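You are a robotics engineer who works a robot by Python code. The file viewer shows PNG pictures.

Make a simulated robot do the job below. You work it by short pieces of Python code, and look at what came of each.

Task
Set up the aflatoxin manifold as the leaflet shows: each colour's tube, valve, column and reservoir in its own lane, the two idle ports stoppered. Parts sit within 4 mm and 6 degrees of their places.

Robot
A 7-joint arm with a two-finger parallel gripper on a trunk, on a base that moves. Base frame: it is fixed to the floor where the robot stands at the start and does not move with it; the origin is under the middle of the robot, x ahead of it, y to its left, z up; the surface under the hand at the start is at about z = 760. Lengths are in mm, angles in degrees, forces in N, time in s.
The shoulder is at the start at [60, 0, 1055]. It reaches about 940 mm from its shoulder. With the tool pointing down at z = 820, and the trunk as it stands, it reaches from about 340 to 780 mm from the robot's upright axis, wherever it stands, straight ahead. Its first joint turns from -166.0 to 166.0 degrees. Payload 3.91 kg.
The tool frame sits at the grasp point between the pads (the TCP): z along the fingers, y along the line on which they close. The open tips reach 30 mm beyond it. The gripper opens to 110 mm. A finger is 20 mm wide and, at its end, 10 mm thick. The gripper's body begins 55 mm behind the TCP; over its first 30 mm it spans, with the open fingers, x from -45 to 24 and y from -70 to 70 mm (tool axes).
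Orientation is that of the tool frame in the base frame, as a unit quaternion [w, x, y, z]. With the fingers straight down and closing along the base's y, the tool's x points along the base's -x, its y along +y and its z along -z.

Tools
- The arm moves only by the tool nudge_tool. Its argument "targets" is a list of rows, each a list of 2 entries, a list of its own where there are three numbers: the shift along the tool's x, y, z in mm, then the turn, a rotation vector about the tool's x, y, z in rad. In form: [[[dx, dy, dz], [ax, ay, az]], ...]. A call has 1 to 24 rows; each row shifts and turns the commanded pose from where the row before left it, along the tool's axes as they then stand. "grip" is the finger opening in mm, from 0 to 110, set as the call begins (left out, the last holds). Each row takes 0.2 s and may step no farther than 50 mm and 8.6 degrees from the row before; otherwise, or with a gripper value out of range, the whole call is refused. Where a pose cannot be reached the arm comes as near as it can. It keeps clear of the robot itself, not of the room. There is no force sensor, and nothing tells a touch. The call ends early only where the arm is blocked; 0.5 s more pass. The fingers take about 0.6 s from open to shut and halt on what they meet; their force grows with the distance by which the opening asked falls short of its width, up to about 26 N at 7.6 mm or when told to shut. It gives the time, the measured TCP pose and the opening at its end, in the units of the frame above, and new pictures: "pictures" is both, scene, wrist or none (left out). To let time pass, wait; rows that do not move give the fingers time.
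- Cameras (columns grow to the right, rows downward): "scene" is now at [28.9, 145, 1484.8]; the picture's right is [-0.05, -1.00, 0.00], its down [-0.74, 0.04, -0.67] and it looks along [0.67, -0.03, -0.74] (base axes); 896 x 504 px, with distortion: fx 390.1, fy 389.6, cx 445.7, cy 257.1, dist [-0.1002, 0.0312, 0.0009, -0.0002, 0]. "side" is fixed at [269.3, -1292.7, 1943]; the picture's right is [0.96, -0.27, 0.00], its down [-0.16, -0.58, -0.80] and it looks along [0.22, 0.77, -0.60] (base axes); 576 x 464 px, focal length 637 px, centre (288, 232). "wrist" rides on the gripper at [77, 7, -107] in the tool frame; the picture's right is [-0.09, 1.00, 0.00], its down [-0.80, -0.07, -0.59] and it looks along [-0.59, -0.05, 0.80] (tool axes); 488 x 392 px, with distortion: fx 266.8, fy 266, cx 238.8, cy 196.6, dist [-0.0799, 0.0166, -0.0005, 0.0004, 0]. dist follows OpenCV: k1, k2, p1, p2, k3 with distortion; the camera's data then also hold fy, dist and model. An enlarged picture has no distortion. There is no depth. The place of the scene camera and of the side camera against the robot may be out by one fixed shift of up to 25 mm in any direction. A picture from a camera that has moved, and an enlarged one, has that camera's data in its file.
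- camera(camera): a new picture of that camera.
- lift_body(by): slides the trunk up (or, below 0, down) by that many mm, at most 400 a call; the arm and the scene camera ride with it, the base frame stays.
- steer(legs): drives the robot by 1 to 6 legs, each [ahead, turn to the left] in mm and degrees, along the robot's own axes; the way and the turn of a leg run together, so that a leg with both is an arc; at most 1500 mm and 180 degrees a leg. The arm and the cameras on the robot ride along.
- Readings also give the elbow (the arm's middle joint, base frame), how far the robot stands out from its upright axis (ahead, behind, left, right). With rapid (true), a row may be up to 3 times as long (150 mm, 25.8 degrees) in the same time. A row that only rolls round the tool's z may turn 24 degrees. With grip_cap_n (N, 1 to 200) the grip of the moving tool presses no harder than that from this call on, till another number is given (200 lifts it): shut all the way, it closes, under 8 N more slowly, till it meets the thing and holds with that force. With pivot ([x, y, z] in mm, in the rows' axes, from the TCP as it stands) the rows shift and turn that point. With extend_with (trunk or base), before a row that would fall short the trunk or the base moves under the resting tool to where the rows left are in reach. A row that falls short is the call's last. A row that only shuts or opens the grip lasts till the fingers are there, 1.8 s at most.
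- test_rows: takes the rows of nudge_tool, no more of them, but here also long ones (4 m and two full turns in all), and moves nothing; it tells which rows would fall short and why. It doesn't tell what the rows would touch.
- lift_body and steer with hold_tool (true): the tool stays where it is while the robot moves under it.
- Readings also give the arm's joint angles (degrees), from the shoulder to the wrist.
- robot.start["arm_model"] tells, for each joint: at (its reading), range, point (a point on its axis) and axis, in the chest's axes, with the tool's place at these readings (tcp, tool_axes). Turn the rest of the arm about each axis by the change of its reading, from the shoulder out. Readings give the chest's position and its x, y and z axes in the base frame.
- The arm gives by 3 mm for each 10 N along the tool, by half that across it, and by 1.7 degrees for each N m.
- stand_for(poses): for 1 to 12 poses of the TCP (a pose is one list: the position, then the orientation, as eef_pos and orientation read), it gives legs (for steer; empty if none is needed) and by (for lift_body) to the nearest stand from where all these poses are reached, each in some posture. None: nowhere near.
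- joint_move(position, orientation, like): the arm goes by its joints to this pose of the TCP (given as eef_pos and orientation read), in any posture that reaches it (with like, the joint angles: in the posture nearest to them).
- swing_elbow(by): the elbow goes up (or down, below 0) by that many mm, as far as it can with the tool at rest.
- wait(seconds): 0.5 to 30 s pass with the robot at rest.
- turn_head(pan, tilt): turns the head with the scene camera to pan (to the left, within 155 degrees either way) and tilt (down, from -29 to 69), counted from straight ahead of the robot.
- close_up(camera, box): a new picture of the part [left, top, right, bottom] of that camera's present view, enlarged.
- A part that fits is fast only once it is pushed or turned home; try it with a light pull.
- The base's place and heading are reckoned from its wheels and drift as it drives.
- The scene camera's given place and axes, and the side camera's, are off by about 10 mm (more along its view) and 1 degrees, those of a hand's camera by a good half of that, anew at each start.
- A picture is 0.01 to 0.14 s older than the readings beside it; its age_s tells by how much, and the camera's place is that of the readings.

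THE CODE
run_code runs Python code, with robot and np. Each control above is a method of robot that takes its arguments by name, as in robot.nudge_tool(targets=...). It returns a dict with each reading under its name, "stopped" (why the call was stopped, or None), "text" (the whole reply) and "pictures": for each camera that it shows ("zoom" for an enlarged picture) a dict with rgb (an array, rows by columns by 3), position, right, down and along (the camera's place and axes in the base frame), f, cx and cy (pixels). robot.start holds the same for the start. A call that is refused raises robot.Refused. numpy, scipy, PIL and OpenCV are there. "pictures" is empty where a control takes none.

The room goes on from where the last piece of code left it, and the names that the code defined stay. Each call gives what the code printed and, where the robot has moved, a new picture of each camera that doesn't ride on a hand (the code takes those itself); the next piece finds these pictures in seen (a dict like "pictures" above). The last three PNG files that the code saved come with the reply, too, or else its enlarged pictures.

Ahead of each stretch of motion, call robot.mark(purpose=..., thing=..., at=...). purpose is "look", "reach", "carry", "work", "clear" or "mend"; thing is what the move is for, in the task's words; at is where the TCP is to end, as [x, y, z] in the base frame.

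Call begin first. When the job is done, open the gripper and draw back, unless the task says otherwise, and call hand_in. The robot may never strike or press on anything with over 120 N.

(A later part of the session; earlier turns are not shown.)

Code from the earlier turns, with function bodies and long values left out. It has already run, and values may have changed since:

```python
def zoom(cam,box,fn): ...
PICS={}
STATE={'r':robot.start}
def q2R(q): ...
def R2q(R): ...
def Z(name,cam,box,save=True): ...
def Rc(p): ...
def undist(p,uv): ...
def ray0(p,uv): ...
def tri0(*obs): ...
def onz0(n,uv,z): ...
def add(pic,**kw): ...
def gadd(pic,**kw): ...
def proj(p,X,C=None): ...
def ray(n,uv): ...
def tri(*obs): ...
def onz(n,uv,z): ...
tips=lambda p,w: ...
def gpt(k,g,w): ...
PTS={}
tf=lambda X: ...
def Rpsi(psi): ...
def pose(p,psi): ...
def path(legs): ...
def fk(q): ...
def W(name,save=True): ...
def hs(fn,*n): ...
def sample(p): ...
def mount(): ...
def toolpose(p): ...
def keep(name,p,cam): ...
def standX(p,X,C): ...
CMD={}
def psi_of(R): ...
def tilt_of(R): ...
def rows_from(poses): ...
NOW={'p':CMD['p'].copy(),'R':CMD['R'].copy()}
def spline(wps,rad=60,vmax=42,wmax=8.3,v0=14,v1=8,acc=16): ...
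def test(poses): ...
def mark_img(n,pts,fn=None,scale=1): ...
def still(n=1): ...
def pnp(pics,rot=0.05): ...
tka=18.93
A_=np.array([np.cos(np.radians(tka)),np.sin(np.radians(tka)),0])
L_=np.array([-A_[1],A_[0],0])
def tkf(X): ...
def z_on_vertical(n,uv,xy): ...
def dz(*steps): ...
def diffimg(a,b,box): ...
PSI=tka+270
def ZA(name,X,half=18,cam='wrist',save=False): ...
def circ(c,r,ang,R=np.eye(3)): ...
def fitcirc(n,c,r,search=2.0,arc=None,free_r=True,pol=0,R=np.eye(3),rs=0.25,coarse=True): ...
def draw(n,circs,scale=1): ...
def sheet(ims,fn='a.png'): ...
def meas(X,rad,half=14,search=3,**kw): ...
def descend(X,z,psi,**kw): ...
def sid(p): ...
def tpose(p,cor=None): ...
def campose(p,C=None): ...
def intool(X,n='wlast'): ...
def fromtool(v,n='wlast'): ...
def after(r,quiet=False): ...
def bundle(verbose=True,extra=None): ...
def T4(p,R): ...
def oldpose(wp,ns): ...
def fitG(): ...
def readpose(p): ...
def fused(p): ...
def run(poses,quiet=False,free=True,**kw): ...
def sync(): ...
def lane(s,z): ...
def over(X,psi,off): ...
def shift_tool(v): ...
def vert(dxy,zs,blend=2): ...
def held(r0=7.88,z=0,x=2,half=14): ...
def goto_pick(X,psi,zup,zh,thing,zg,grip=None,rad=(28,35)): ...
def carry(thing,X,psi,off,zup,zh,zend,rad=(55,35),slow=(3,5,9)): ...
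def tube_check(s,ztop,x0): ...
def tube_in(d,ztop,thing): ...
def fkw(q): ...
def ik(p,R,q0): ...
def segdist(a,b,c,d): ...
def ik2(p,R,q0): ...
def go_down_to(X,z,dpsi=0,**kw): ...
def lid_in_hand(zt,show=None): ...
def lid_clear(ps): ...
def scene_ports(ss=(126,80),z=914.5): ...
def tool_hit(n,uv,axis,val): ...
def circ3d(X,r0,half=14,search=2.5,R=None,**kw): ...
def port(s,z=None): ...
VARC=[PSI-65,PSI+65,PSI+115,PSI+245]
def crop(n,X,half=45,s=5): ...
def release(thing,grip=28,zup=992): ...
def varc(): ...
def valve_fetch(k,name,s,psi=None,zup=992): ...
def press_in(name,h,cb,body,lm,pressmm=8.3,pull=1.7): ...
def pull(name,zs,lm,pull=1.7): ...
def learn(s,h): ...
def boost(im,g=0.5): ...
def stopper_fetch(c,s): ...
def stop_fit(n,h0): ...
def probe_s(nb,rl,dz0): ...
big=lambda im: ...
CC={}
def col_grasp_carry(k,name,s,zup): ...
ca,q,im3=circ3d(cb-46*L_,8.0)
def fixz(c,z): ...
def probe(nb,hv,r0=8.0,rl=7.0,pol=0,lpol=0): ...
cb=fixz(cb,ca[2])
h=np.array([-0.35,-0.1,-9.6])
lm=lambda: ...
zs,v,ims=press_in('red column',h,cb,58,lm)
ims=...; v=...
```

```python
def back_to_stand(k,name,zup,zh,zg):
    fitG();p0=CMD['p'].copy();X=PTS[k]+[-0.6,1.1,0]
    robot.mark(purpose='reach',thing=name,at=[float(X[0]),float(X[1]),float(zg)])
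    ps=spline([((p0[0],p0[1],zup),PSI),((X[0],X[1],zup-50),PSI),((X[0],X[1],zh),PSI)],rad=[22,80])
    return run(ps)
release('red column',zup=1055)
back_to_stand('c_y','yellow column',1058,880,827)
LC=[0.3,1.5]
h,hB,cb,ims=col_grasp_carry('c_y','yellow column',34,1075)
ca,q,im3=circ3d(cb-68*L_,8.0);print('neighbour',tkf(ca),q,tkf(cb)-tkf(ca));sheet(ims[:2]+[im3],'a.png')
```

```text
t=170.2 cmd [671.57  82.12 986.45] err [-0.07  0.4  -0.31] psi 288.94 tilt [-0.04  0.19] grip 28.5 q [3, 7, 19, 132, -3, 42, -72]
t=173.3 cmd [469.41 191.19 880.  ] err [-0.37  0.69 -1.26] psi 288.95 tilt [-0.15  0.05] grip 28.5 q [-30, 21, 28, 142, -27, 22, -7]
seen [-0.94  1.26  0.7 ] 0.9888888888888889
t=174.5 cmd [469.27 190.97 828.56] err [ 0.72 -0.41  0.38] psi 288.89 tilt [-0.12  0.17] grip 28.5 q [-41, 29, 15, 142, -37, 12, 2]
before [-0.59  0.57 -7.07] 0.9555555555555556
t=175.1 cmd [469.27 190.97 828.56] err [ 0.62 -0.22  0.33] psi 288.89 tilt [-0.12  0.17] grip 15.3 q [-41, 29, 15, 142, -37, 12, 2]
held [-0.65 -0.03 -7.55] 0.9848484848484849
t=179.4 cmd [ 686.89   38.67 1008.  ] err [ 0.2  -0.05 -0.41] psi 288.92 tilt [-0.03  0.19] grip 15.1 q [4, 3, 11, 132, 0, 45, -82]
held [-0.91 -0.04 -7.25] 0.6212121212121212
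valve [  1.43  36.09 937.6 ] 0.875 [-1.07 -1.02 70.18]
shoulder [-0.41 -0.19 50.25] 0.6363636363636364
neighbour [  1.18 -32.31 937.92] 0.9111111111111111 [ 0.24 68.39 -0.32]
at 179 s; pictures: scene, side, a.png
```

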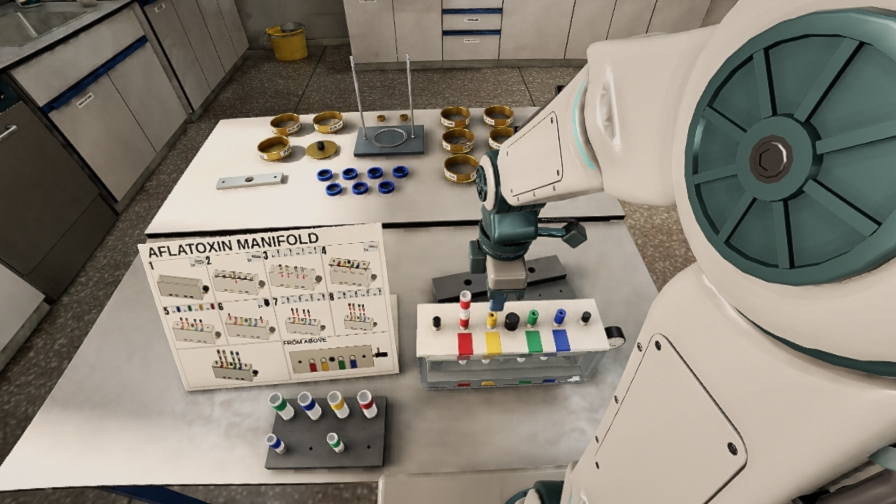

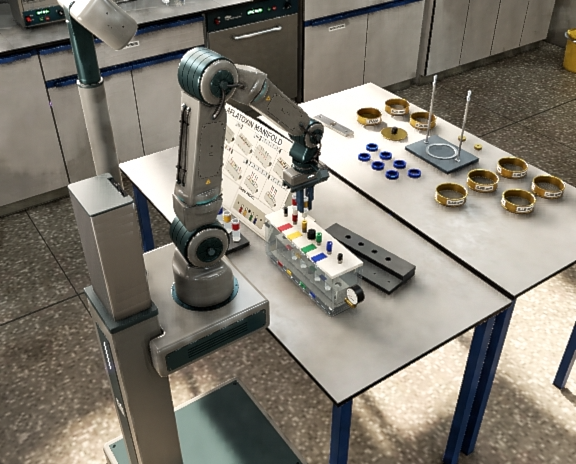

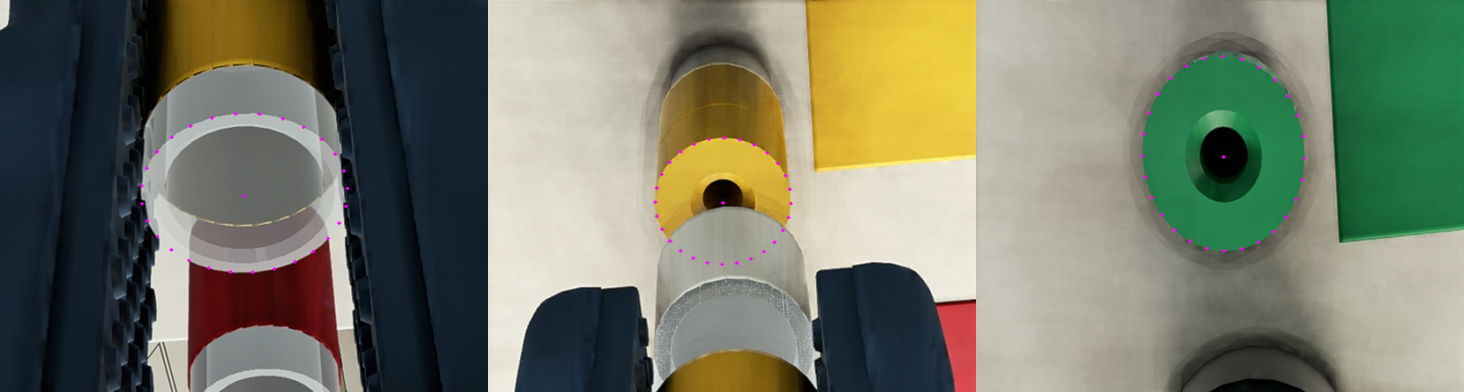

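```python
h=np.array([-0.7,-0.1,-7.4])
zs,v,ims=press_in('yellow column',h,cb,58,lm)
if v<58.6: v,ims=pull('yellow column',zs,lm)
ZA('d17',port(34,940),30,'side');sheet(ims+[crop('d17',port(34,940),49,4)])
```

```text
offset [-0.37 -0.92 77.58] seat cmd 988.4225902493869
  landmark [67.33 -0.8  69.58] q 0.94 part [-0.79 -0.03 -7.4 ] r 8.00 q 0.62 top above landmark 77.20 cmdz-dist 938.20 side -0.80 67.87
t=181.3 cmd [687.64  39.32 980.12] err [0.22 0.69 7.76] psi 288.90 tilt [-0.09 -0.19] grip 15.1 q [4, 6, 11, 133, -2, 42, -80]
  landmark [67.82  0.36 51.06] q 0.97 part [-0.82 -0.12 -7.4 ] r 7.99 q 0.74 top above landmark 58.27 cmdz-dist 929.25 side 0.67 68.79
t=182.2 cmd [687.64  39.32 990.12] err [-0.24  1.54 -2.33] psi 289.00 tilt [-0.03  0.08] grip 15.1 q [4, 5, 12, 133, -1, 42, -81]
  landmark [67.76  0.25 51.01] q 0.96 part [-0.82 -0.15 -7.4 ] r 7.99 q 0.80 top above landmark 58.52 cmdz-dist 939.01 side 0.32 68.49
at 182 s; pictures: scene, side, a.png
```

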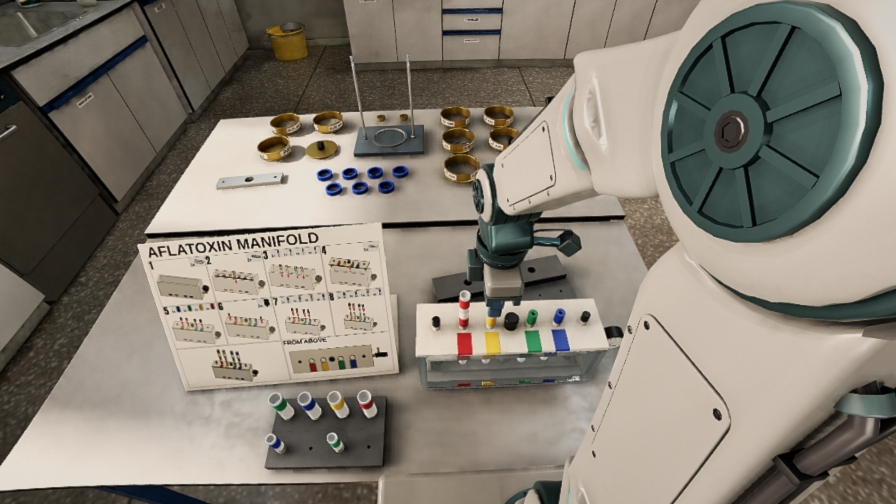

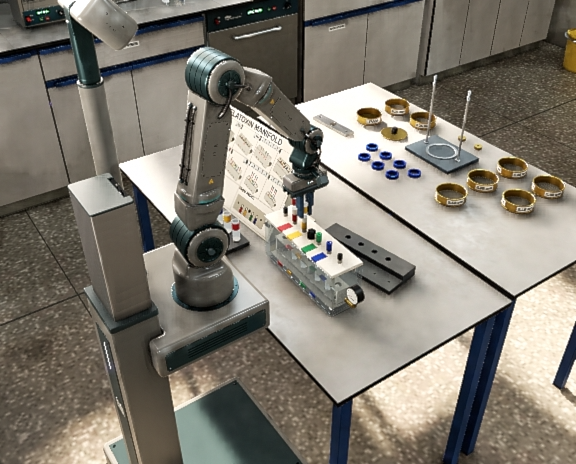

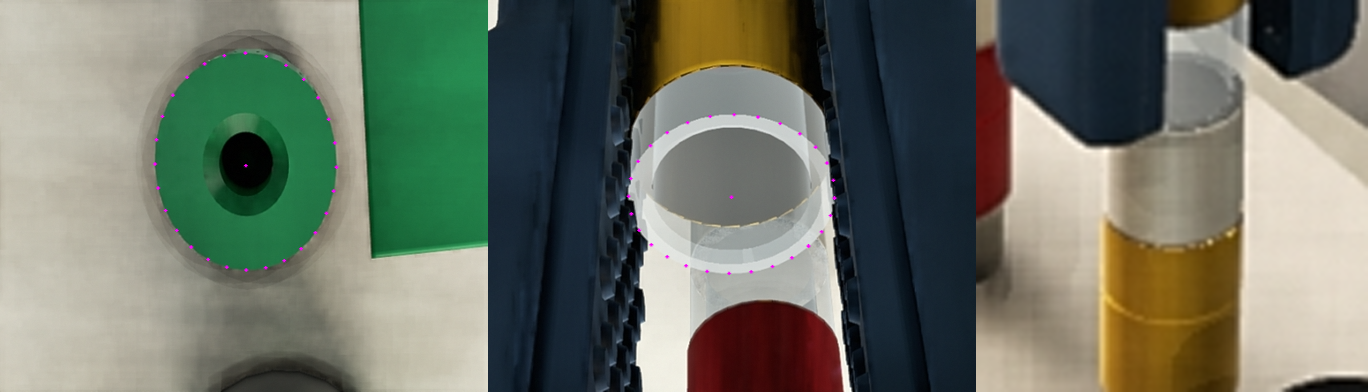

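```python
release('yellow column',zup=1055)
back_to_stand('c_g','green column',1058,880,827)
LC=[0.9,2.0]
h,hB,cb,ims=col_grasp_carry('c_g','green column',-34,1075)
ca,q,im3=circ3d(cb-46*L_,8.0);print('neighbour',tkf(ca),q,tkf(cb)-tkf(ca));sheet(ims[:2]+[im3],'a.png')
```

```text
t=182.9 cmd [687.64  39.32 989.12] err [ 0.74  1.04 -0.04] psi 288.95 tilt [-0.05  0.08] grip 28.2 q [4, 5, 11, 133, -1, 42, -81]
t=186.1 cmd [452.68 238.09 880.  ] err [-0.47  0.42 -1.7 ] psi 288.97 tilt [-0.18 -0.07] grip 28.2 q [-35, 26, 29, 134, -28, 26, -3]
seen [-1.02  1.6   0.87] 0.9555555555555556
t=187.6 cmd [452.52 238.37 828.96] err [-0.2   0.38 -0.56] psi 288.93 tilt [-0.23  0.03] grip 28.2 q [-43, 32, 20, 134, -35, 18, 4]
before [-0.16  0.57 -6.91] 0.9555555555555556
t=188.1 cmd [452.52 238.37 828.96] err [-0.38  0.52 -0.56] psi 288.92 tilt [-0.23  0.02] grip 15.4 q [-43, 32, 20, 134, -35, 18, 4]
held [ 0.18 -0.03 -6.83] 0.9696969696969697
t=192.7 cmd [ 709.08  -24.2  1008.  ] err [0.92 0.81 0.07] psi 288.94 tilt [-0.08  0.1 ] grip 15.4 q [6, 3, 2, 132, 0, 45, -94]
held [-0.08 -0.08 -6.51] 0.7121212121212122
valve [  1.18 -31.3  939.18] 0.875 [-0.12  0.27 68.86]
shoulder [ 0.28 -0.09 50.99] 0.6666666666666666
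neighbour [  1.26 -76.99 938.17] 0.9777777777777777 [-0.08 45.69  1.01]
at 193 s; pictures: scene, side, a.png
```

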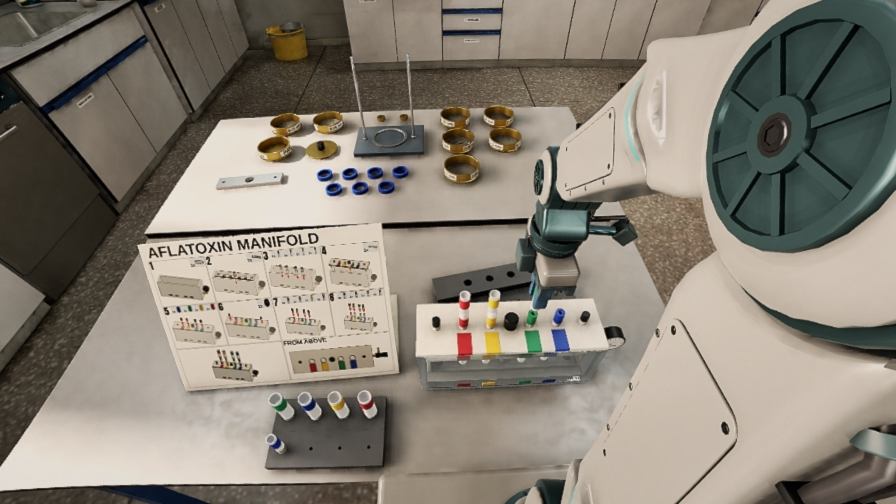

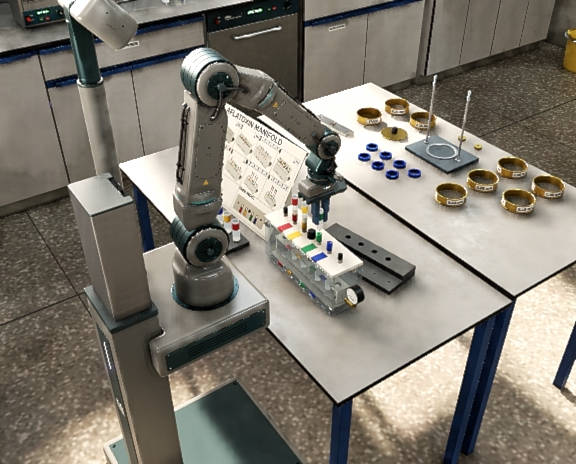

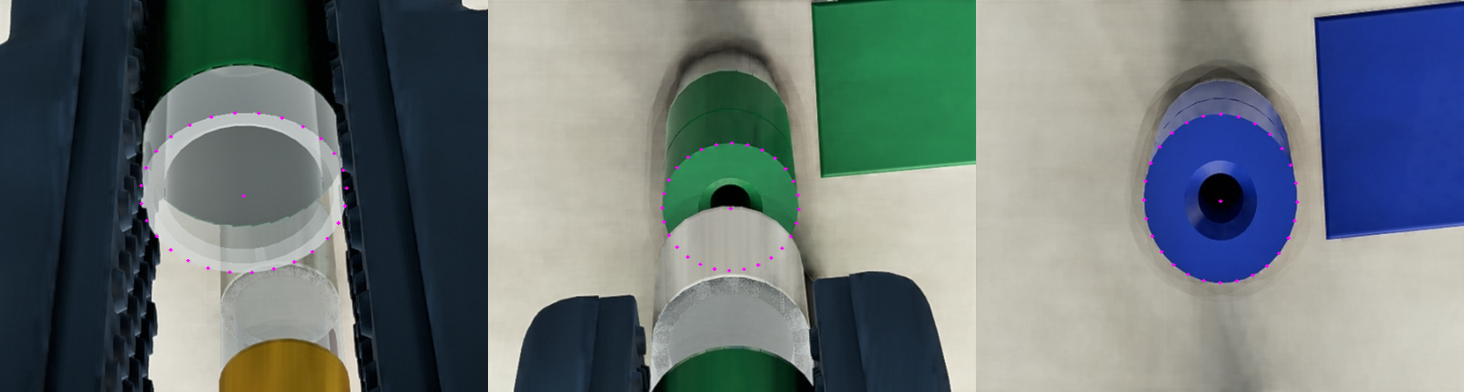

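```python
cb=fixz(cb,ca[2]+0.3)
h=np.array([0.08,-0.08,-6.7])
zs,v,ims=press_in('green column',h,cb,58,lm)
if v<58.9: v,ims=pull('green column',zs,lm,2.0)
ZA('d17',port(-34,930),30,'side');sheet(ims+[crop('d17',port(-34,930),49,4)])
```

```text
offset [-0.53  0.33 76.27] seat cmd 989.7280617291601
  landmark [45.56  0.2  69.82] q 0.98 part [ 0.08 -0.06 -6.7 ] r 7.98 q 0.70 top above landmark 76.61 cmdz-dist 938.09 side 0.30 45.32
t=194.6 cmd [708.6  -23.81 981.43] err [ 0.42 -0.16  7.99] psi 288.99 tilt [0.06 0.14] grip 15.4 q [6, 5, 2, 133, 0, 42, -94]
  landmark [46.12 -0.09 51.76] q 0.97 part [ 0.06 -0.08 -6.7 ] r 7.98 q 0.70 top above landmark 58.55 cmdz-dist 929.58 side -0.15 45.95
t=195.2 cmd [708.6  -23.81 991.73] err [ 0.49 -0.55 -2.56] psi 288.95 tilt [-0.13  0.06] grip 15.4 q [6, 5, 2, 133, 0, 42, -94]
  landmark [46.12 -0.   51.76] q 0.97 part [ 0.06 -0.1  -6.7 ] r 7.99 q 0.68 top above landmark 58.55 cmdz-dist 939.88 side 0.19 45.96
at 195 s; pictures: scene, side, a.png
```

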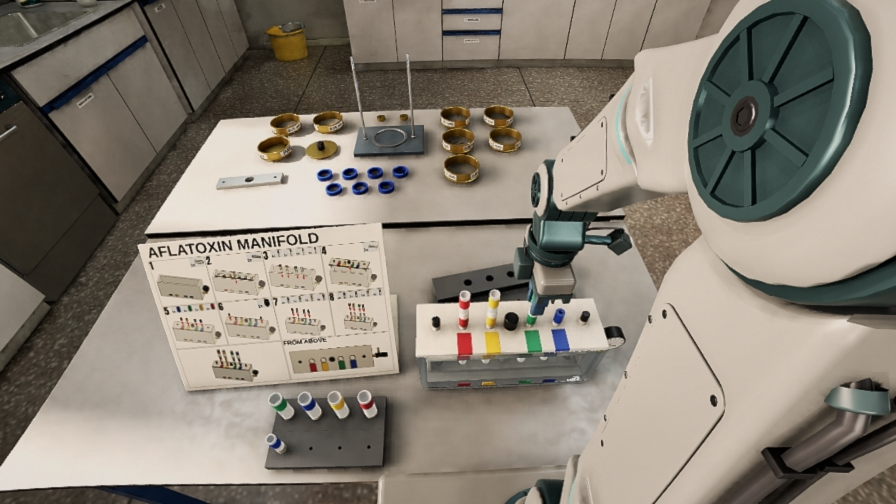

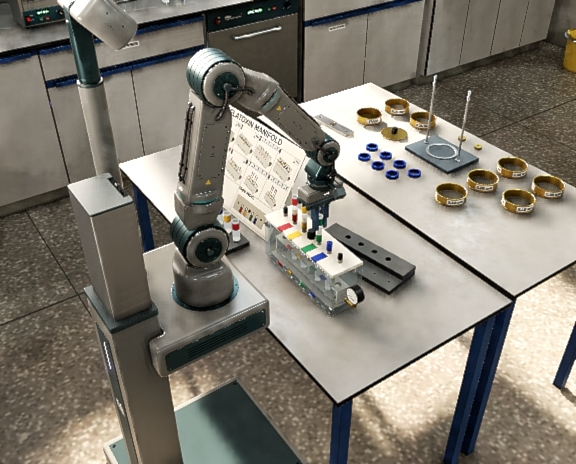

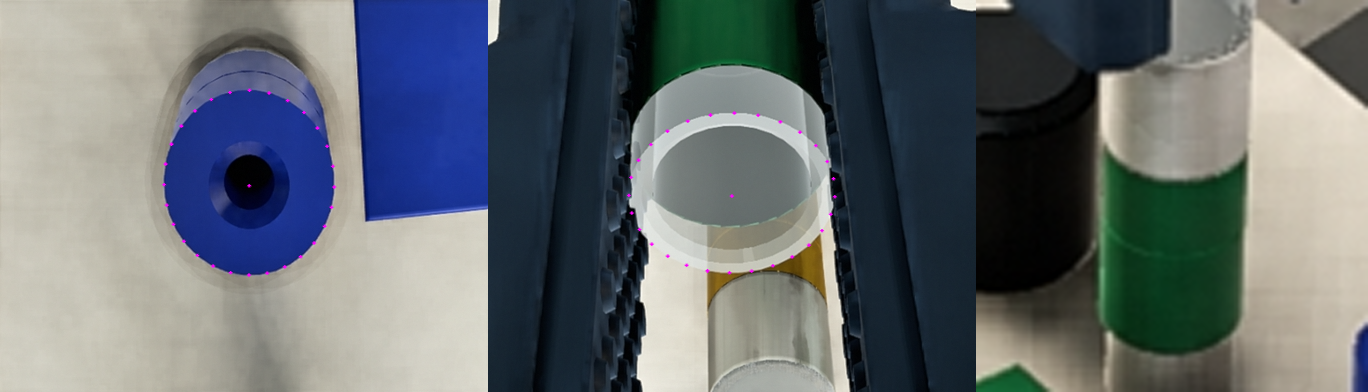

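```python
release('green column',zup=1055)
back_to_stand('c_b','blue column',1058,880,827)
LC=[0.7,2.5]
h,hB,cb,ims=col_grasp_carry('c_b','blue column',-80,1075)
ca,q,im3=circ3d(cb-46*L_-[0,0,9.3],7.0);print('neighbour',tkf(ca),q,tkf(cb)-tkf(ca));sheet(ims[:2]+[boost(im3)],'a.png')
```

```text
t=195.9 cmd [708.6  -23.81 990.73] err [ 0.46 -0.44 -1.46] psi 288.95 tilt [-0.11  0.07] grip 28.2 q [6, 5, 2, 133, 0, 42, -94]
t=200.0 cmd [419.47 332.45 880.  ] err [ 0.22  0.17 -0.69] psi 288.93 tilt [-0.11  0.01] grip 28.2 q [-44, 34, 27, 117, -26, 35, 0]
seen [-1.23  1.    0.43] 0.9555555555555556
t=201.2 cmd [418.72 332.25 827.97] err [ 1.38  0.87 -0.17] psi 288.90 tilt [-0.06 -0.01] grip 28.2 q [-48, 40, 22, 118, -31, 28, 4]
before [-0.59  0.46 -6.86] 1.0
t=201.8 cmd [418.72 332.25 827.97] err [ 1.24  1.12 -0.27] psi 288.91 tilt [-0.07  0.01] grip 15.2 q [-48, 40, 22, 118, -31, 28, 4]
held [-0.54 -0.1  -7.82] 0.9696969696969697
Traceback (most recent call last):
  File "code97", line 5, in <module>
    h,hB,cb,ims=col_grasp_carry('c_b','blue column',-80,1075)
                ~~~~~~~~~~~~~~~^^^^^^^^^^^^^^^^^^^^^^^^^^^^^^
  File "code91", line 8, in col_grasp_carry
    carry(name,port(s),PSI,h0,zup,1008,987,rad=(80,35))
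    ~~~~~^^^^^^^^^^^^^^^^^^^^^^^^^^^^^^^^^^^^^^^^^^^^^^
  File "code50", line 19, in carry
    return run(ps)
  File "code40", line 25, in run
    r=robot.nudge_tool(targets=rows,**kw)
Refused: the rows must be a list of 1 to 24 entries
at 202 s; pictures: scene, side, 591_zoom.png, 594_zoom.png, 597_zoom.png
```

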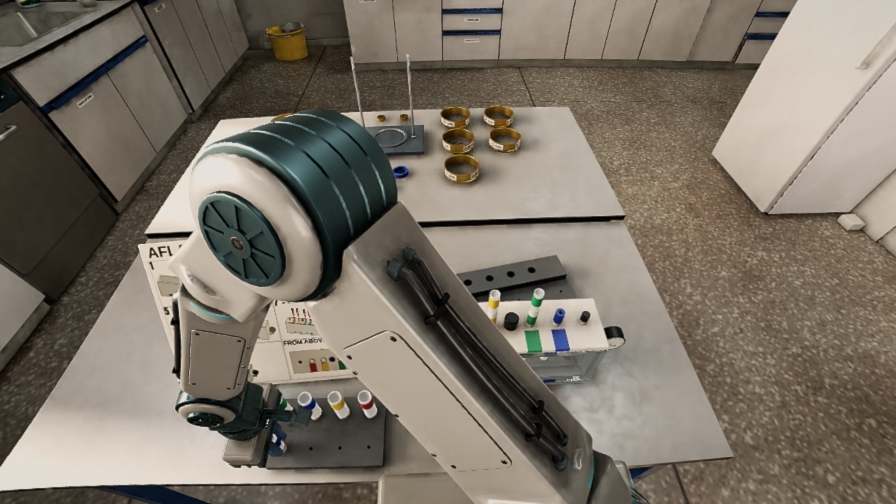

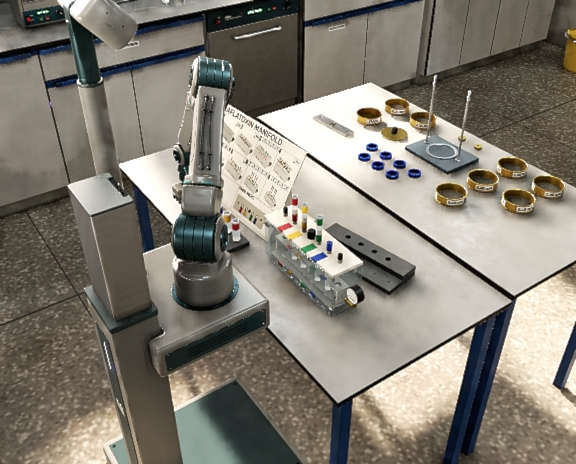

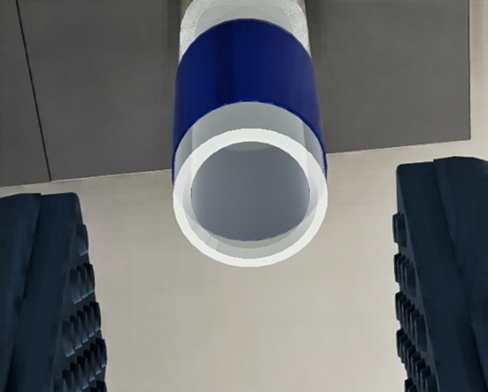

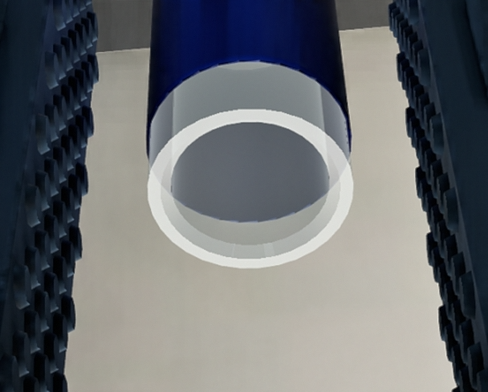

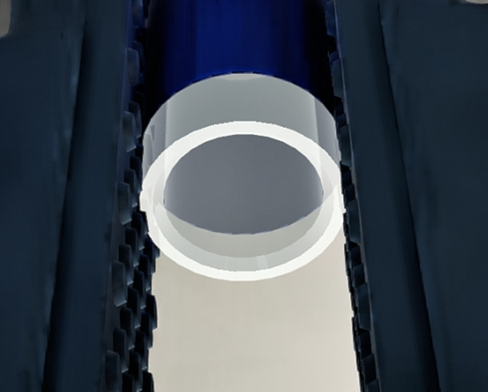

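```python
def carry(thing,X,psi,off,zup,zh,zend,rad=(55,35),slow=(3,5,9)):
    fitG();g=over(X,psi,off);first=dz(*slow);keepc=dict(CMD);CMD['p']=first[-1][0].copy();p0=CMD['p']
    for vm in (40,43,46,49):
        ps=first+spline([((p0[0],p0[1],zup),psi),((g[0],g[1],zup),psi),((g[0],g[1],zh),psi)],rad=list(rad),v0=18,vmax=vm)
        if len(ps)<=24: break
    CMD.update(keepc);print(len(ps),vm)
    robot.mark(purpose='carry',thing=thing,at=[float(g[0]),float(g[1]),float(zend)])
    return run(ps)
h0=np.array([-0.54,-0.1,-7.82])
carry('blue column',port(-80),PSI,h0,1075,1008,987,rad=(170,35))
c2,q,im2=circ3d(fromtool(h0),8.0,arc=VARC,R=NOW['R'],pol=-1,search=2);h=intool(c2);print('held',h,q)
cb,q,im4=circ3d(port(-80,937.8),8.0,arc=[PSI-80,PSI+80],half=18,search=3);print('valve',tkf(cb),q,intool(cb))
ca,q,im3=circ3d(cb-46*L_-[0,0,9.3],7.0);print('neighbour',tkf(ca),q,tkf(cb)-tkf(ca));sheet([im2,im4,boost(im3)],'a.png')
```

```text
24 40
t=207.0 cmd [ 723.82  -68.01 1008.  ] err [ 1.09 -1.72  0.53] psi 288.95 tilt [-0.11 -0.02] grip 15.2 q [7, 4, -6, 131, 1, 46, -103]
held [-0.53 -0.06 -7.91] 0.7878787878787878
valve [  1.37 -76.99 938.6 ] 0.9 [-2.12 -0.65 69.69]
neighbour [   1.49 -122.72  928.48] 0.9888888888888889 [-0.12 45.73 10.12]
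at 207 s; pictures: scene, side, a.png
```

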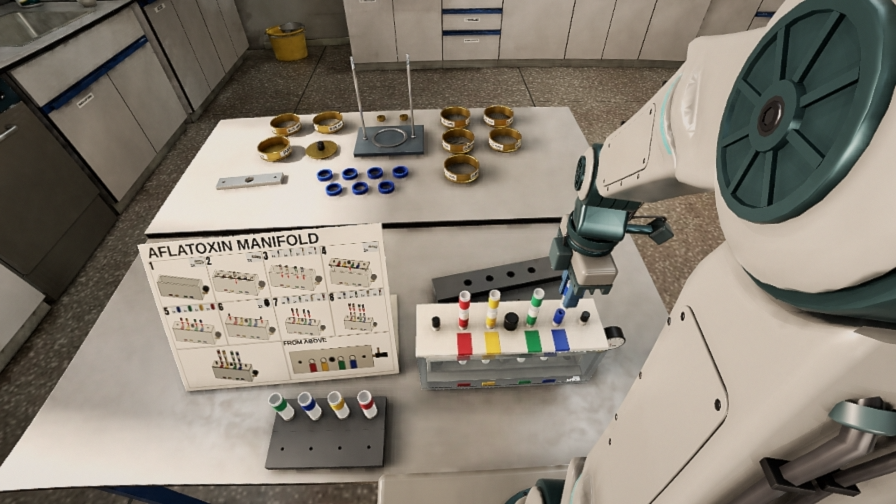

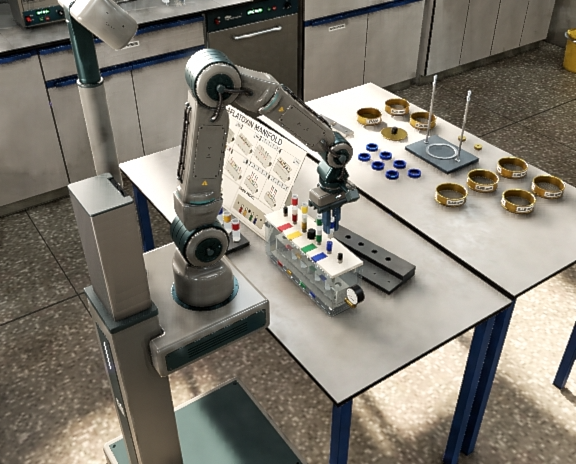

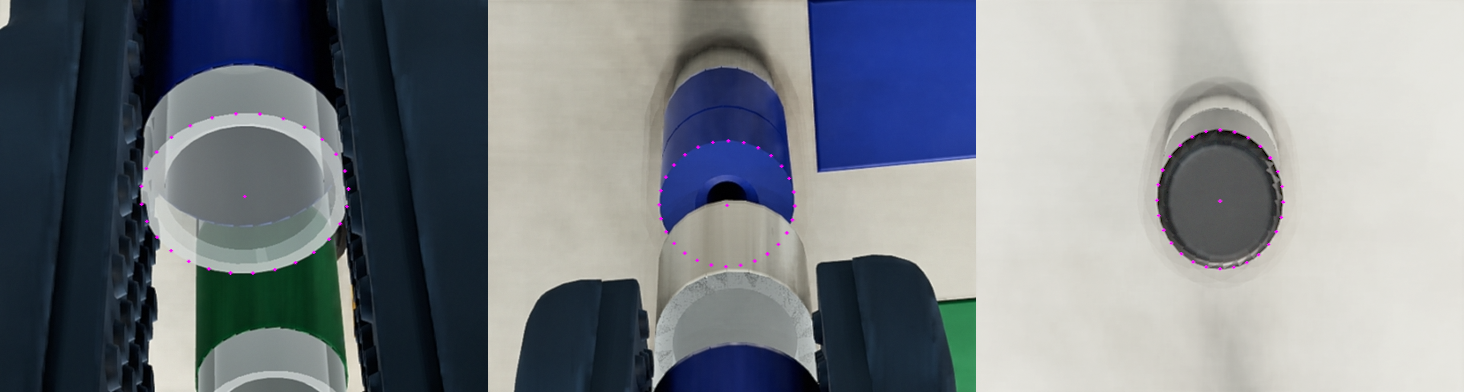

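```python
cb=fixz(cb,ca[2]+9.5)
h=np.array([-0.5,-0.08,-7.85])
lm=lambda:probe(ca,h,8.0,7.0,pol=-1)
zs,v,ims=press_in('blue column',h,cb,58,lm)
if v<68.4: v,ims=pull('blue column',zs,lm,2.0)
ZA('d17',port(-80,930),30,'side');sheet(ims+[crop('d17',port(-80,930),49,4)])
```

```text
offset [-1.91 -0.59 78.16] seat cmd 987.8421030644788
  landmark [43.61 -0.76 79.92] q 0.99 part [-0.59 -0.07 -7.85] r 8.00 q 0.79 top above landmark 87.78 cmdz-dist 928.07 side -0.54 44.17
t=208.9 cmd [723.76 -66.01 979.54] err [ 0.03 -1.18  9.25] psi 288.91 tilt [ 0.13 -0.27] grip 15.2 q [7, 6, -6, 132, 0, 42, -102]
  landmark [45.73 -0.16 60.02] q 1.00 part [-0.59 -0.08 -7.85] r 8.00 q 0.79 top above landmark 67.62 cmdz-dist 919.77 side -0.10 46.67
t=209.6 cmd [723.76 -66.01 989.84] err [-1.53 -0.8  -0.89] psi 288.92 tilt [-0.03 -0.34] grip 15.2 q [7, 6, -6, 132, 0, 42, -102]
  landmark [45.74 -0.1  59.81] q 1.00 part [-0.59 -0.09 -7.85] r 8.00 q 0.80 top above landmark 67.41 cmdz-dist 930.28 side 0.17 46.71
at 210 s; pictures: scene, side, a.png
```

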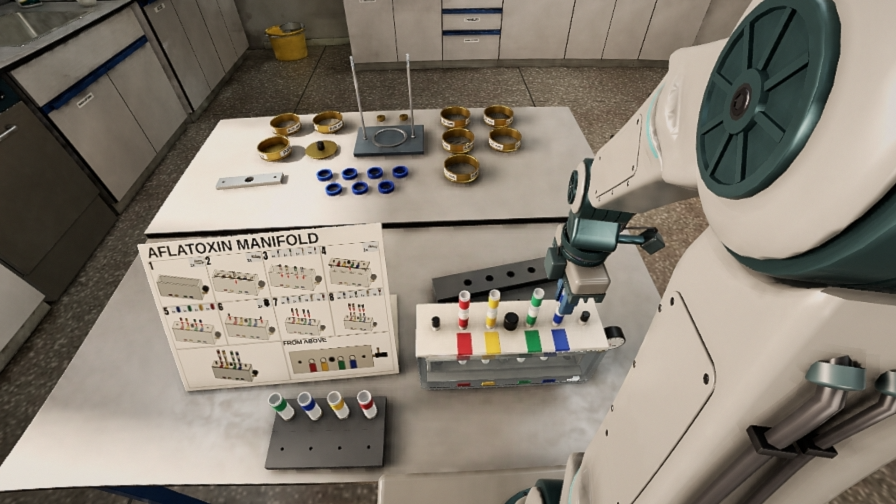

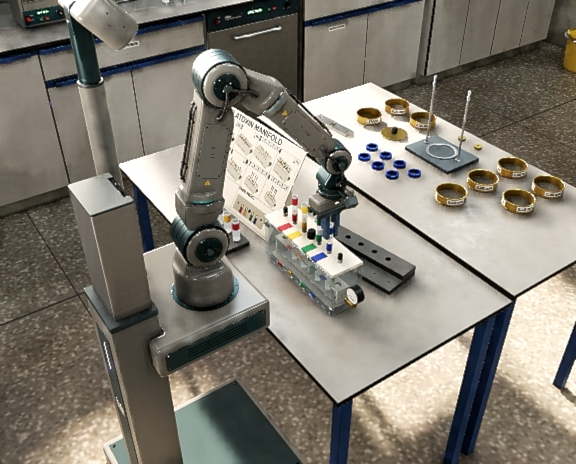

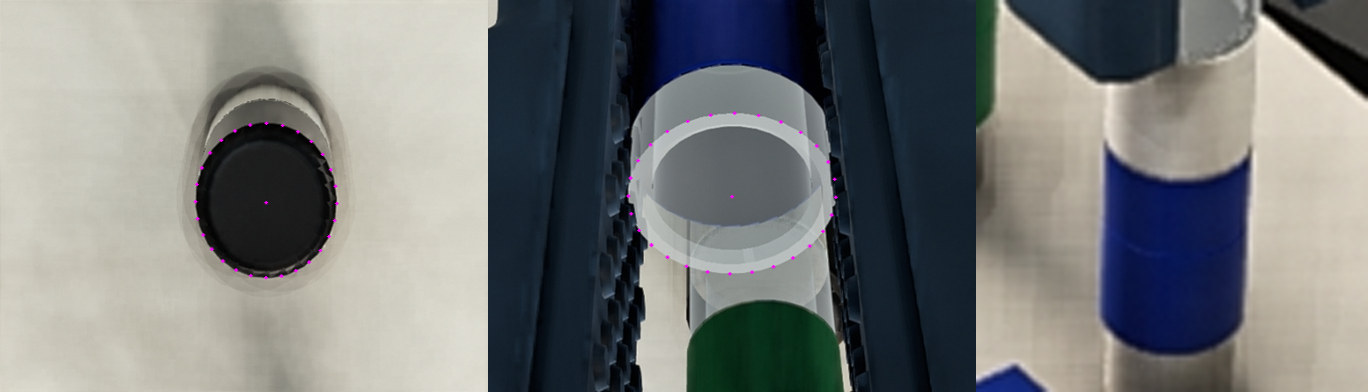

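```python
def res_grasp_carry(k,name,s,zup,rad):
    c,q,im0=circ3d(PTS[k]+[-0.7,1.2,0],11.0,half=20,search=3,pol=-1);print('seen',c-PTS[k],q);assert q>0.55 and np.linalg.norm(c-PTS[k])<4
    c=fixz(c,0.5*(c[2]+851.4))
    go_down_to(c,c[2]-8)
    c1,q,im1=circ3d(fromtool([0,0,-8]),11.0,half=19,pol=-1);print('before',intool(c1),q)
    run(still(),grip=0)
    c2,q,im1=circ3d(fromtool([intool(c1)[0],0,intool(c1)[2]]),11.0,half=19,arc=varc(),pol=-1,search=1.5);h0=intool(c2);print('held',h0,q,'by height',NOW['p'][2]-851.4);assert q>0.35 and 19<STATE['r']['grip_width']<23
    carry(name,port(s),PSI,h0,zup,1088,1062,rad=rad)
    c2,q,im2=circ3d(fromtool(h0),11.0,half=19,arc=VARC,R=NOW['R'],pol=-1,search=2);h=intool(c2);print('held',h,q)
    cb,q,im4=circ3d(port(s,995.9),8.0,arc=[PSI-75,PSI+75],half=18,search=3,pol=-1);print('column',tkf(cb),q,intool(cb))
    n='m%d'%len(PICS);ZA(n,fromtool([h[0],0,h[2]+74]),16)
    cB,rB,qB=fitcirc(n,fromtool([h[0],h[1],h[2]+74]),11,2,arc=[PSI-65,PSI+65],R=NOW['R'],free_r=False);print('shoulder',intool(cB),qB)
    return h,intool(cB),cb,[im2,im4,draw(n,[(cB,rB)])]
release('blue column',grip=35,zup=1055)
back_to_stand('r_r','red reservoir',1060,897,843)
LC=[0.7,2.2]
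h,hB,cb,ims=res_grasp_carry('r_r','red reservoir',80,1125,(120,28))
ca,q,im3=circ3d(cb-46*L_,8.0,pol=-1);print('neighbour',tkf(ca),q,tkf(cb)-tkf(ca));sheet(ims,'a.png')
ZA('d17',port(80,1010),30,'side');sheet([im3,crop('d17',port(80,1015),65,3)],'b.png')
```

```text
t=210.2 cmd [723.76 -66.01 988.84] err [0.16 0.84 0.82] psi 289.02 tilt [-0.13  0.09] grip 35.4 q [7, 6, -6, 132, 1, 42, -103]
t=213.6 cmd [525.89 211.38 897.  ] err [ 0.9   0.97 -0.87] psi 288.89 tilt [-0.02  0.06] grip 35.4 q [-28, 21, 21, 135, -17, 27, -26]
seen [-1.01  2.1  -0.03] 0.7333333333333333
t=215.1 cmd [524.98 211.86 843.9 ] err [-0.76  0.91  0.59] psi 289.00 tilt [ 0.02 -0.  ] grip 35.4 q [-35, 29, 14, 135, -23, 18, -20]
before [ 1.36 -1.51 -7.9 ] 0.7333333333333333
t=215.6 cmd [524.98 211.86 843.9 ] err [-0.7   1.13  0.35] psi 289.00 tilt [0.07 0.01] grip 21.2 q [-35, 29, 14, 135, -23, 18, -20]
held [ 1.17 -0.14 -7.99] 0.696969696969697 by height -7.310321070842065
17 40
t=219.4 cmd [ 671.42   84.66 1088.  ] err [ 2.12 -0.17 -0.38] psi 288.96 tilt [-0.03  0.01] grip 21.2 q [-5, -2, 9, 123, 0, 60, -75]
held [ 1.62 -0.07 -8.45] 0.5757575757575758
column [  0.9   83.66 996.12] 0.8947368421052632 [-0.72  0.7  91.67]
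shoulder [ 2.01 -0.02 65.55] 0.5454545454545454
neighbour [  1.01  37.5  996.33] 0.9444444444444444 [-0.11 46.16 -0.21]
at 219 s; pictures: scene, side, a.png, b.png
```

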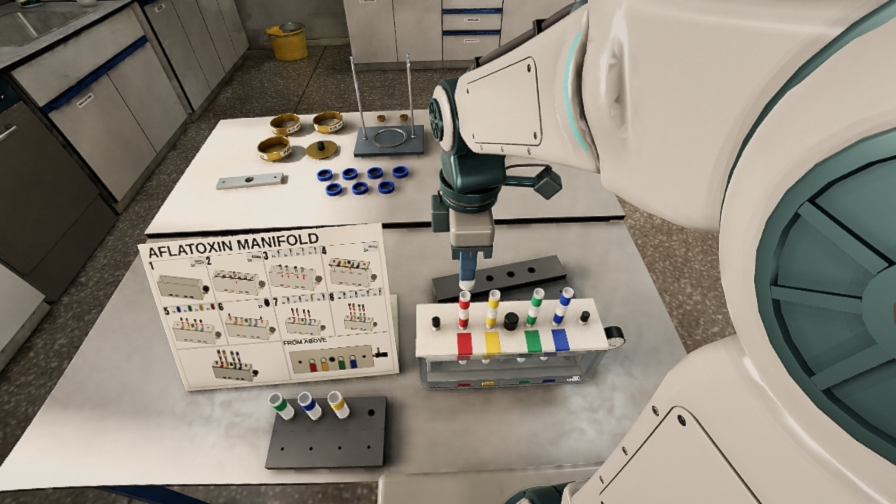

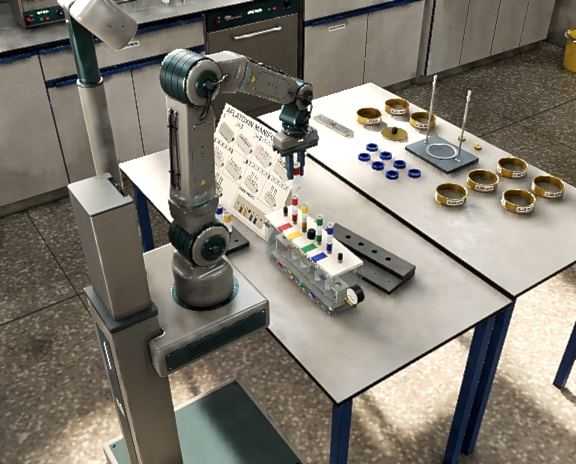

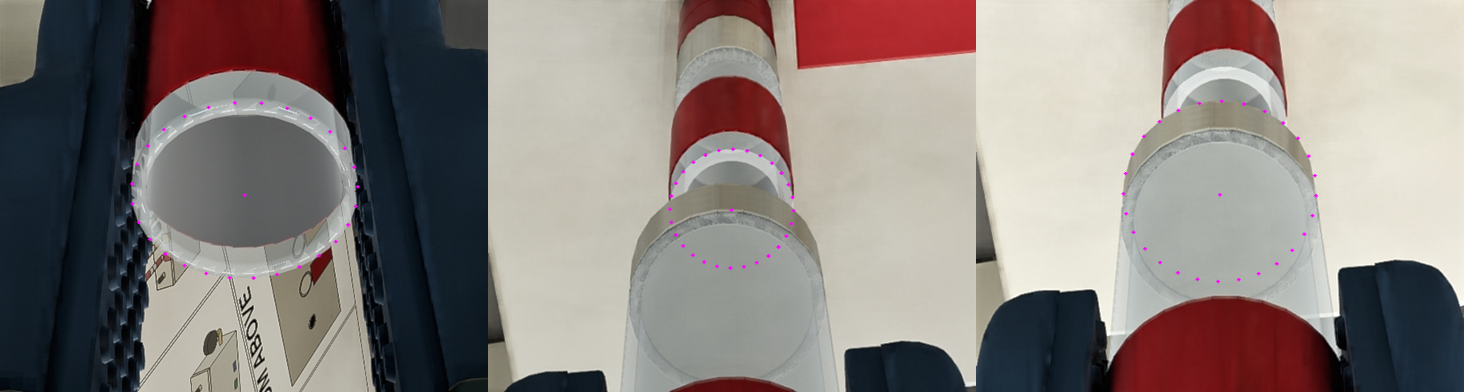

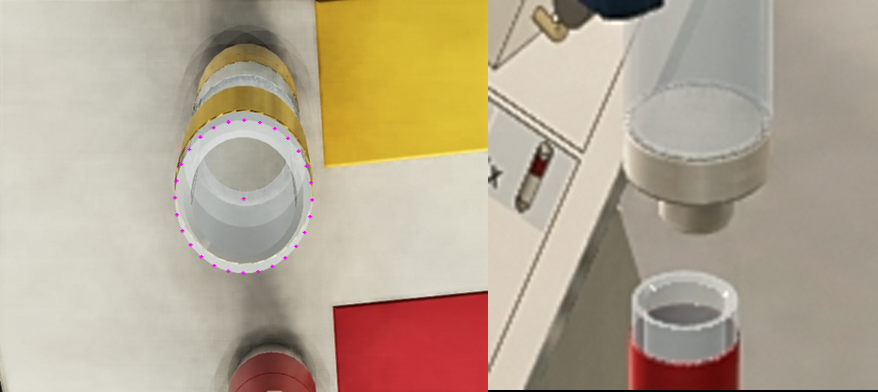

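```python
def res_cross(hB,cb,show=True):
    m='m%d'%len(PICS);ZA(m,cb+[0,0,15],20,'scene')
    S=fromtool(hB)
    c1,r1,q1=fitcirc(m,S,11,2.5,arc=[tka+95,tka+265],free_r=False);c2,r2,q2=fitcirc(m,cb,8,2.5,arc=[tka+95,tka+265],free_r=False,pol=-1)
    print('scene: column-shoulder (depth,left)',tkf(c2)-tkf(c1),q1,q2,' wrist:',tkf(cb)-tkf(S))
    uv=np.round(proj(PICS[m],cb+[0,0,12])[0]).astype(int)
    im=draw(m,[(c1,r1),(c2,r2)],3)[max(0,3*uv[1]-270):3*uv[1]+270,max(0,3*uv[0]-200):3*uv[0]+200]
    return im,m,c1,c2
im,m,c1,c2=res_cross(hB,cb)
k='d17';S=fromtool(hB)
s1,r1,q1=fitcirc(k,S,11,2.5,arc=[170,350],free_r=False);s2,r2,q2=fitcirc(k,cb,8,2.5,free_r=False)
print('side',tkf(s2)-tkf(s1),q1,q2)
uv=np.round(proj(PICS[k],cb+[0,0,15])[0]).astype(int)
sheet([im,crop(m,cb+[0,0,12],90,3),draw(k,[(s1,r1),(s2,r2),(s1-[0,0,10],5.5)],4)[4*uv[1]-260:4*uv[1]+260,4*uv[0]-200:4*uv[0]+200]])
```

```text
scene: column-shoulder (depth,left) [  0.36   2.03 -26.12] 0.813953488372093 0.6744186046511628  wrist: [ -0.74   2.74 -26.12]
side [  0.62   4.01 -26.12] 0.3333333333333333 0.43333333333333335
at 219 s; pictures: a.png
```

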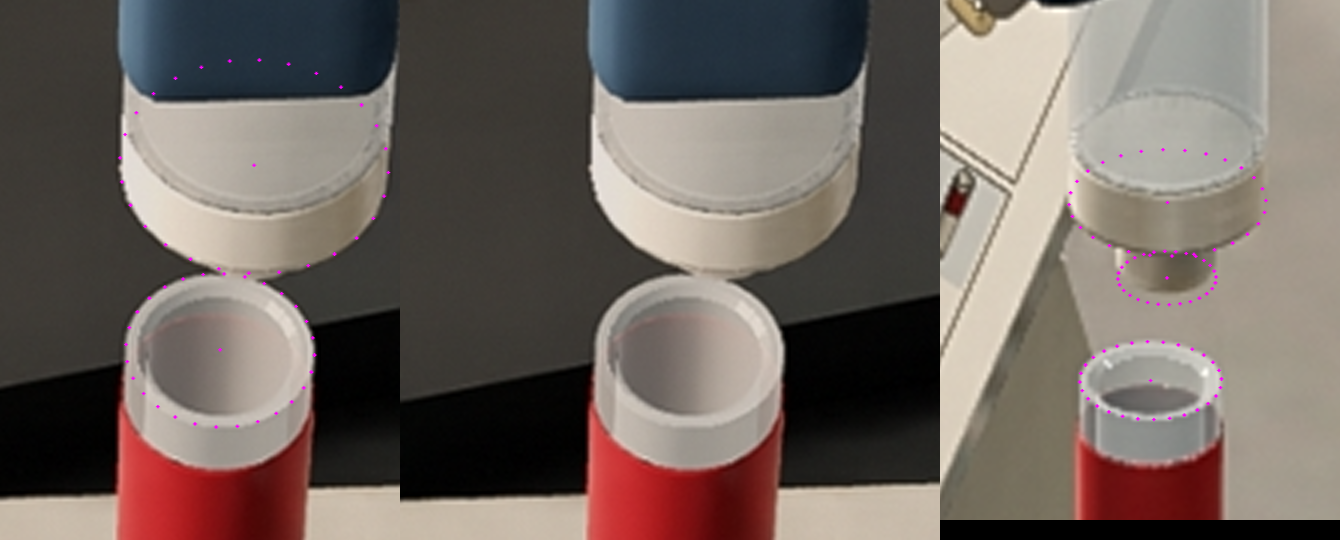

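```python
h=np.array([1.33,-0.05,-8.0])
lm=lambda:probe(ca,h,11.0,8.0,pol=-1,lpol=-1)
d=intool(cb)-h;z0=CMD['p'][2];zs=z0-(d[2]-75);print(d,zs);lm()
run(vert(shift_tool(d),[z0-4,z0-8,z0-11.5,z0-14.5,z0-17.5,z0-20.5,zs+1.5,zs-1]),free=False)
v,ims=lm()
ZA('d17',port(80,996),30,'side');sheet(ims+[crop('d17',port(80,996),49,4)])
```

```text
[-2.05  0.75 99.67] 1063.326917353748
  landmark [45.46  0.61 91.38] q 0.96 part [ 1.27 -0.1  -8.  ] r 11.06 q 0.55 top above landmark 99.39 cmdz-dist 996.60 side 0.72 44.15
t=221.3 cmd [ 670.04   86.36 1062.33] err [ 0.61 -0.2   0.76] psi 288.99 tilt [ 0.19 -0.08] grip 21.2 q [-6, -1, 9, 125, 0, 55, -74]
  landmark [48.29 -0.88 67.44] q 0.93 part [ 1.28 -0.1  -8.  ] r 11.06 q 0.61 top above landmark 75.33 cmdz-dist 995.00 side -1.03 47.18
at 221 s; pictures: scene, side, a.png
```

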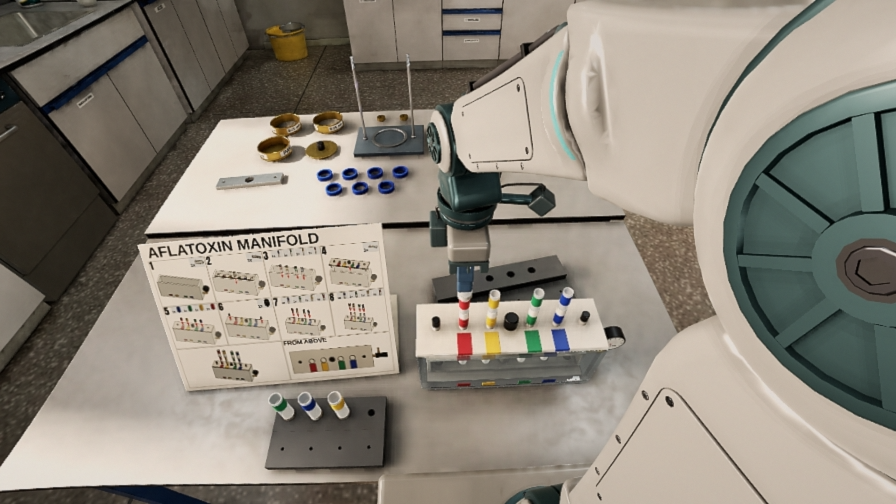

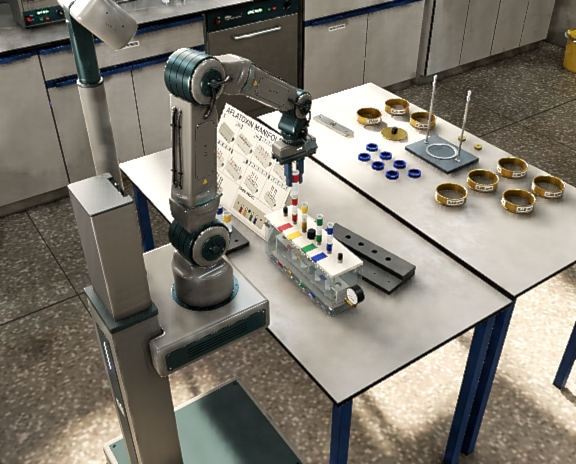

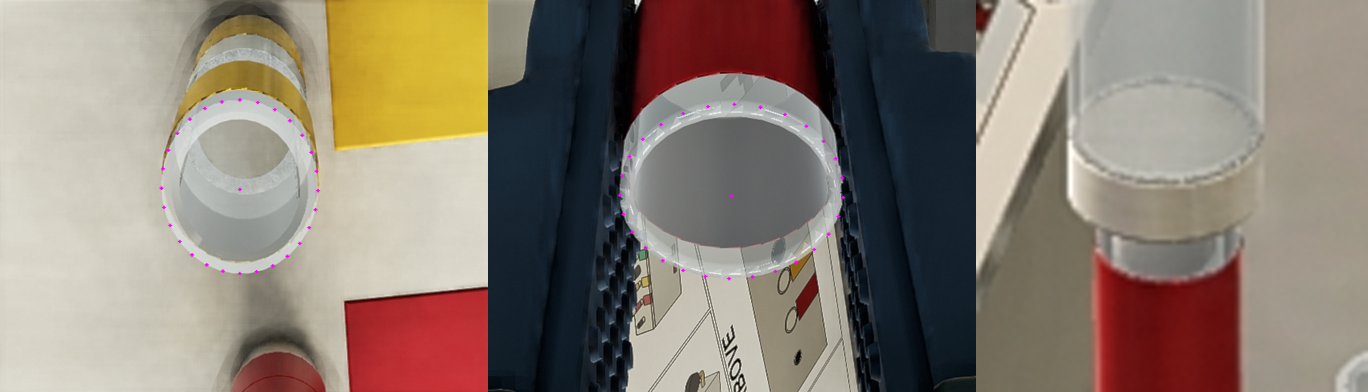

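```python
robot.mark(purpose='work',thing='red reservoir',at=[float(CMD['p'][0]),float(CMD['p'][1]),1063])
z0=CMD['p'][2]
run(vert(shift_tool([0.85,-0.85]),[z0-1.5,z0-4,z0-6.3]),free=False)
v,ims=lm()
ZA('d17',port(80,996),30,'side');sheet(ims+[crop('d17',port(80,996),49,4)])
```

```text
t=222.1 cmd [ 671.12   85.83 1056.03] err [-0.57  0.3   7.01] psi 289.00 tilt [ 0.29 -0.08] grip 21.2 q [-6, -1, 9, 125, 0, 55, -74]
  landmark [48.02 -0.55 66.92] q 0.96 part [ 1.29 -0.1  -8.  ] r 11.07 q 0.59 top above landmark 74.77 cmdz-dist 989.26 side -0.84 46.95
at 222 s; pictures: scene, side, a.png
```

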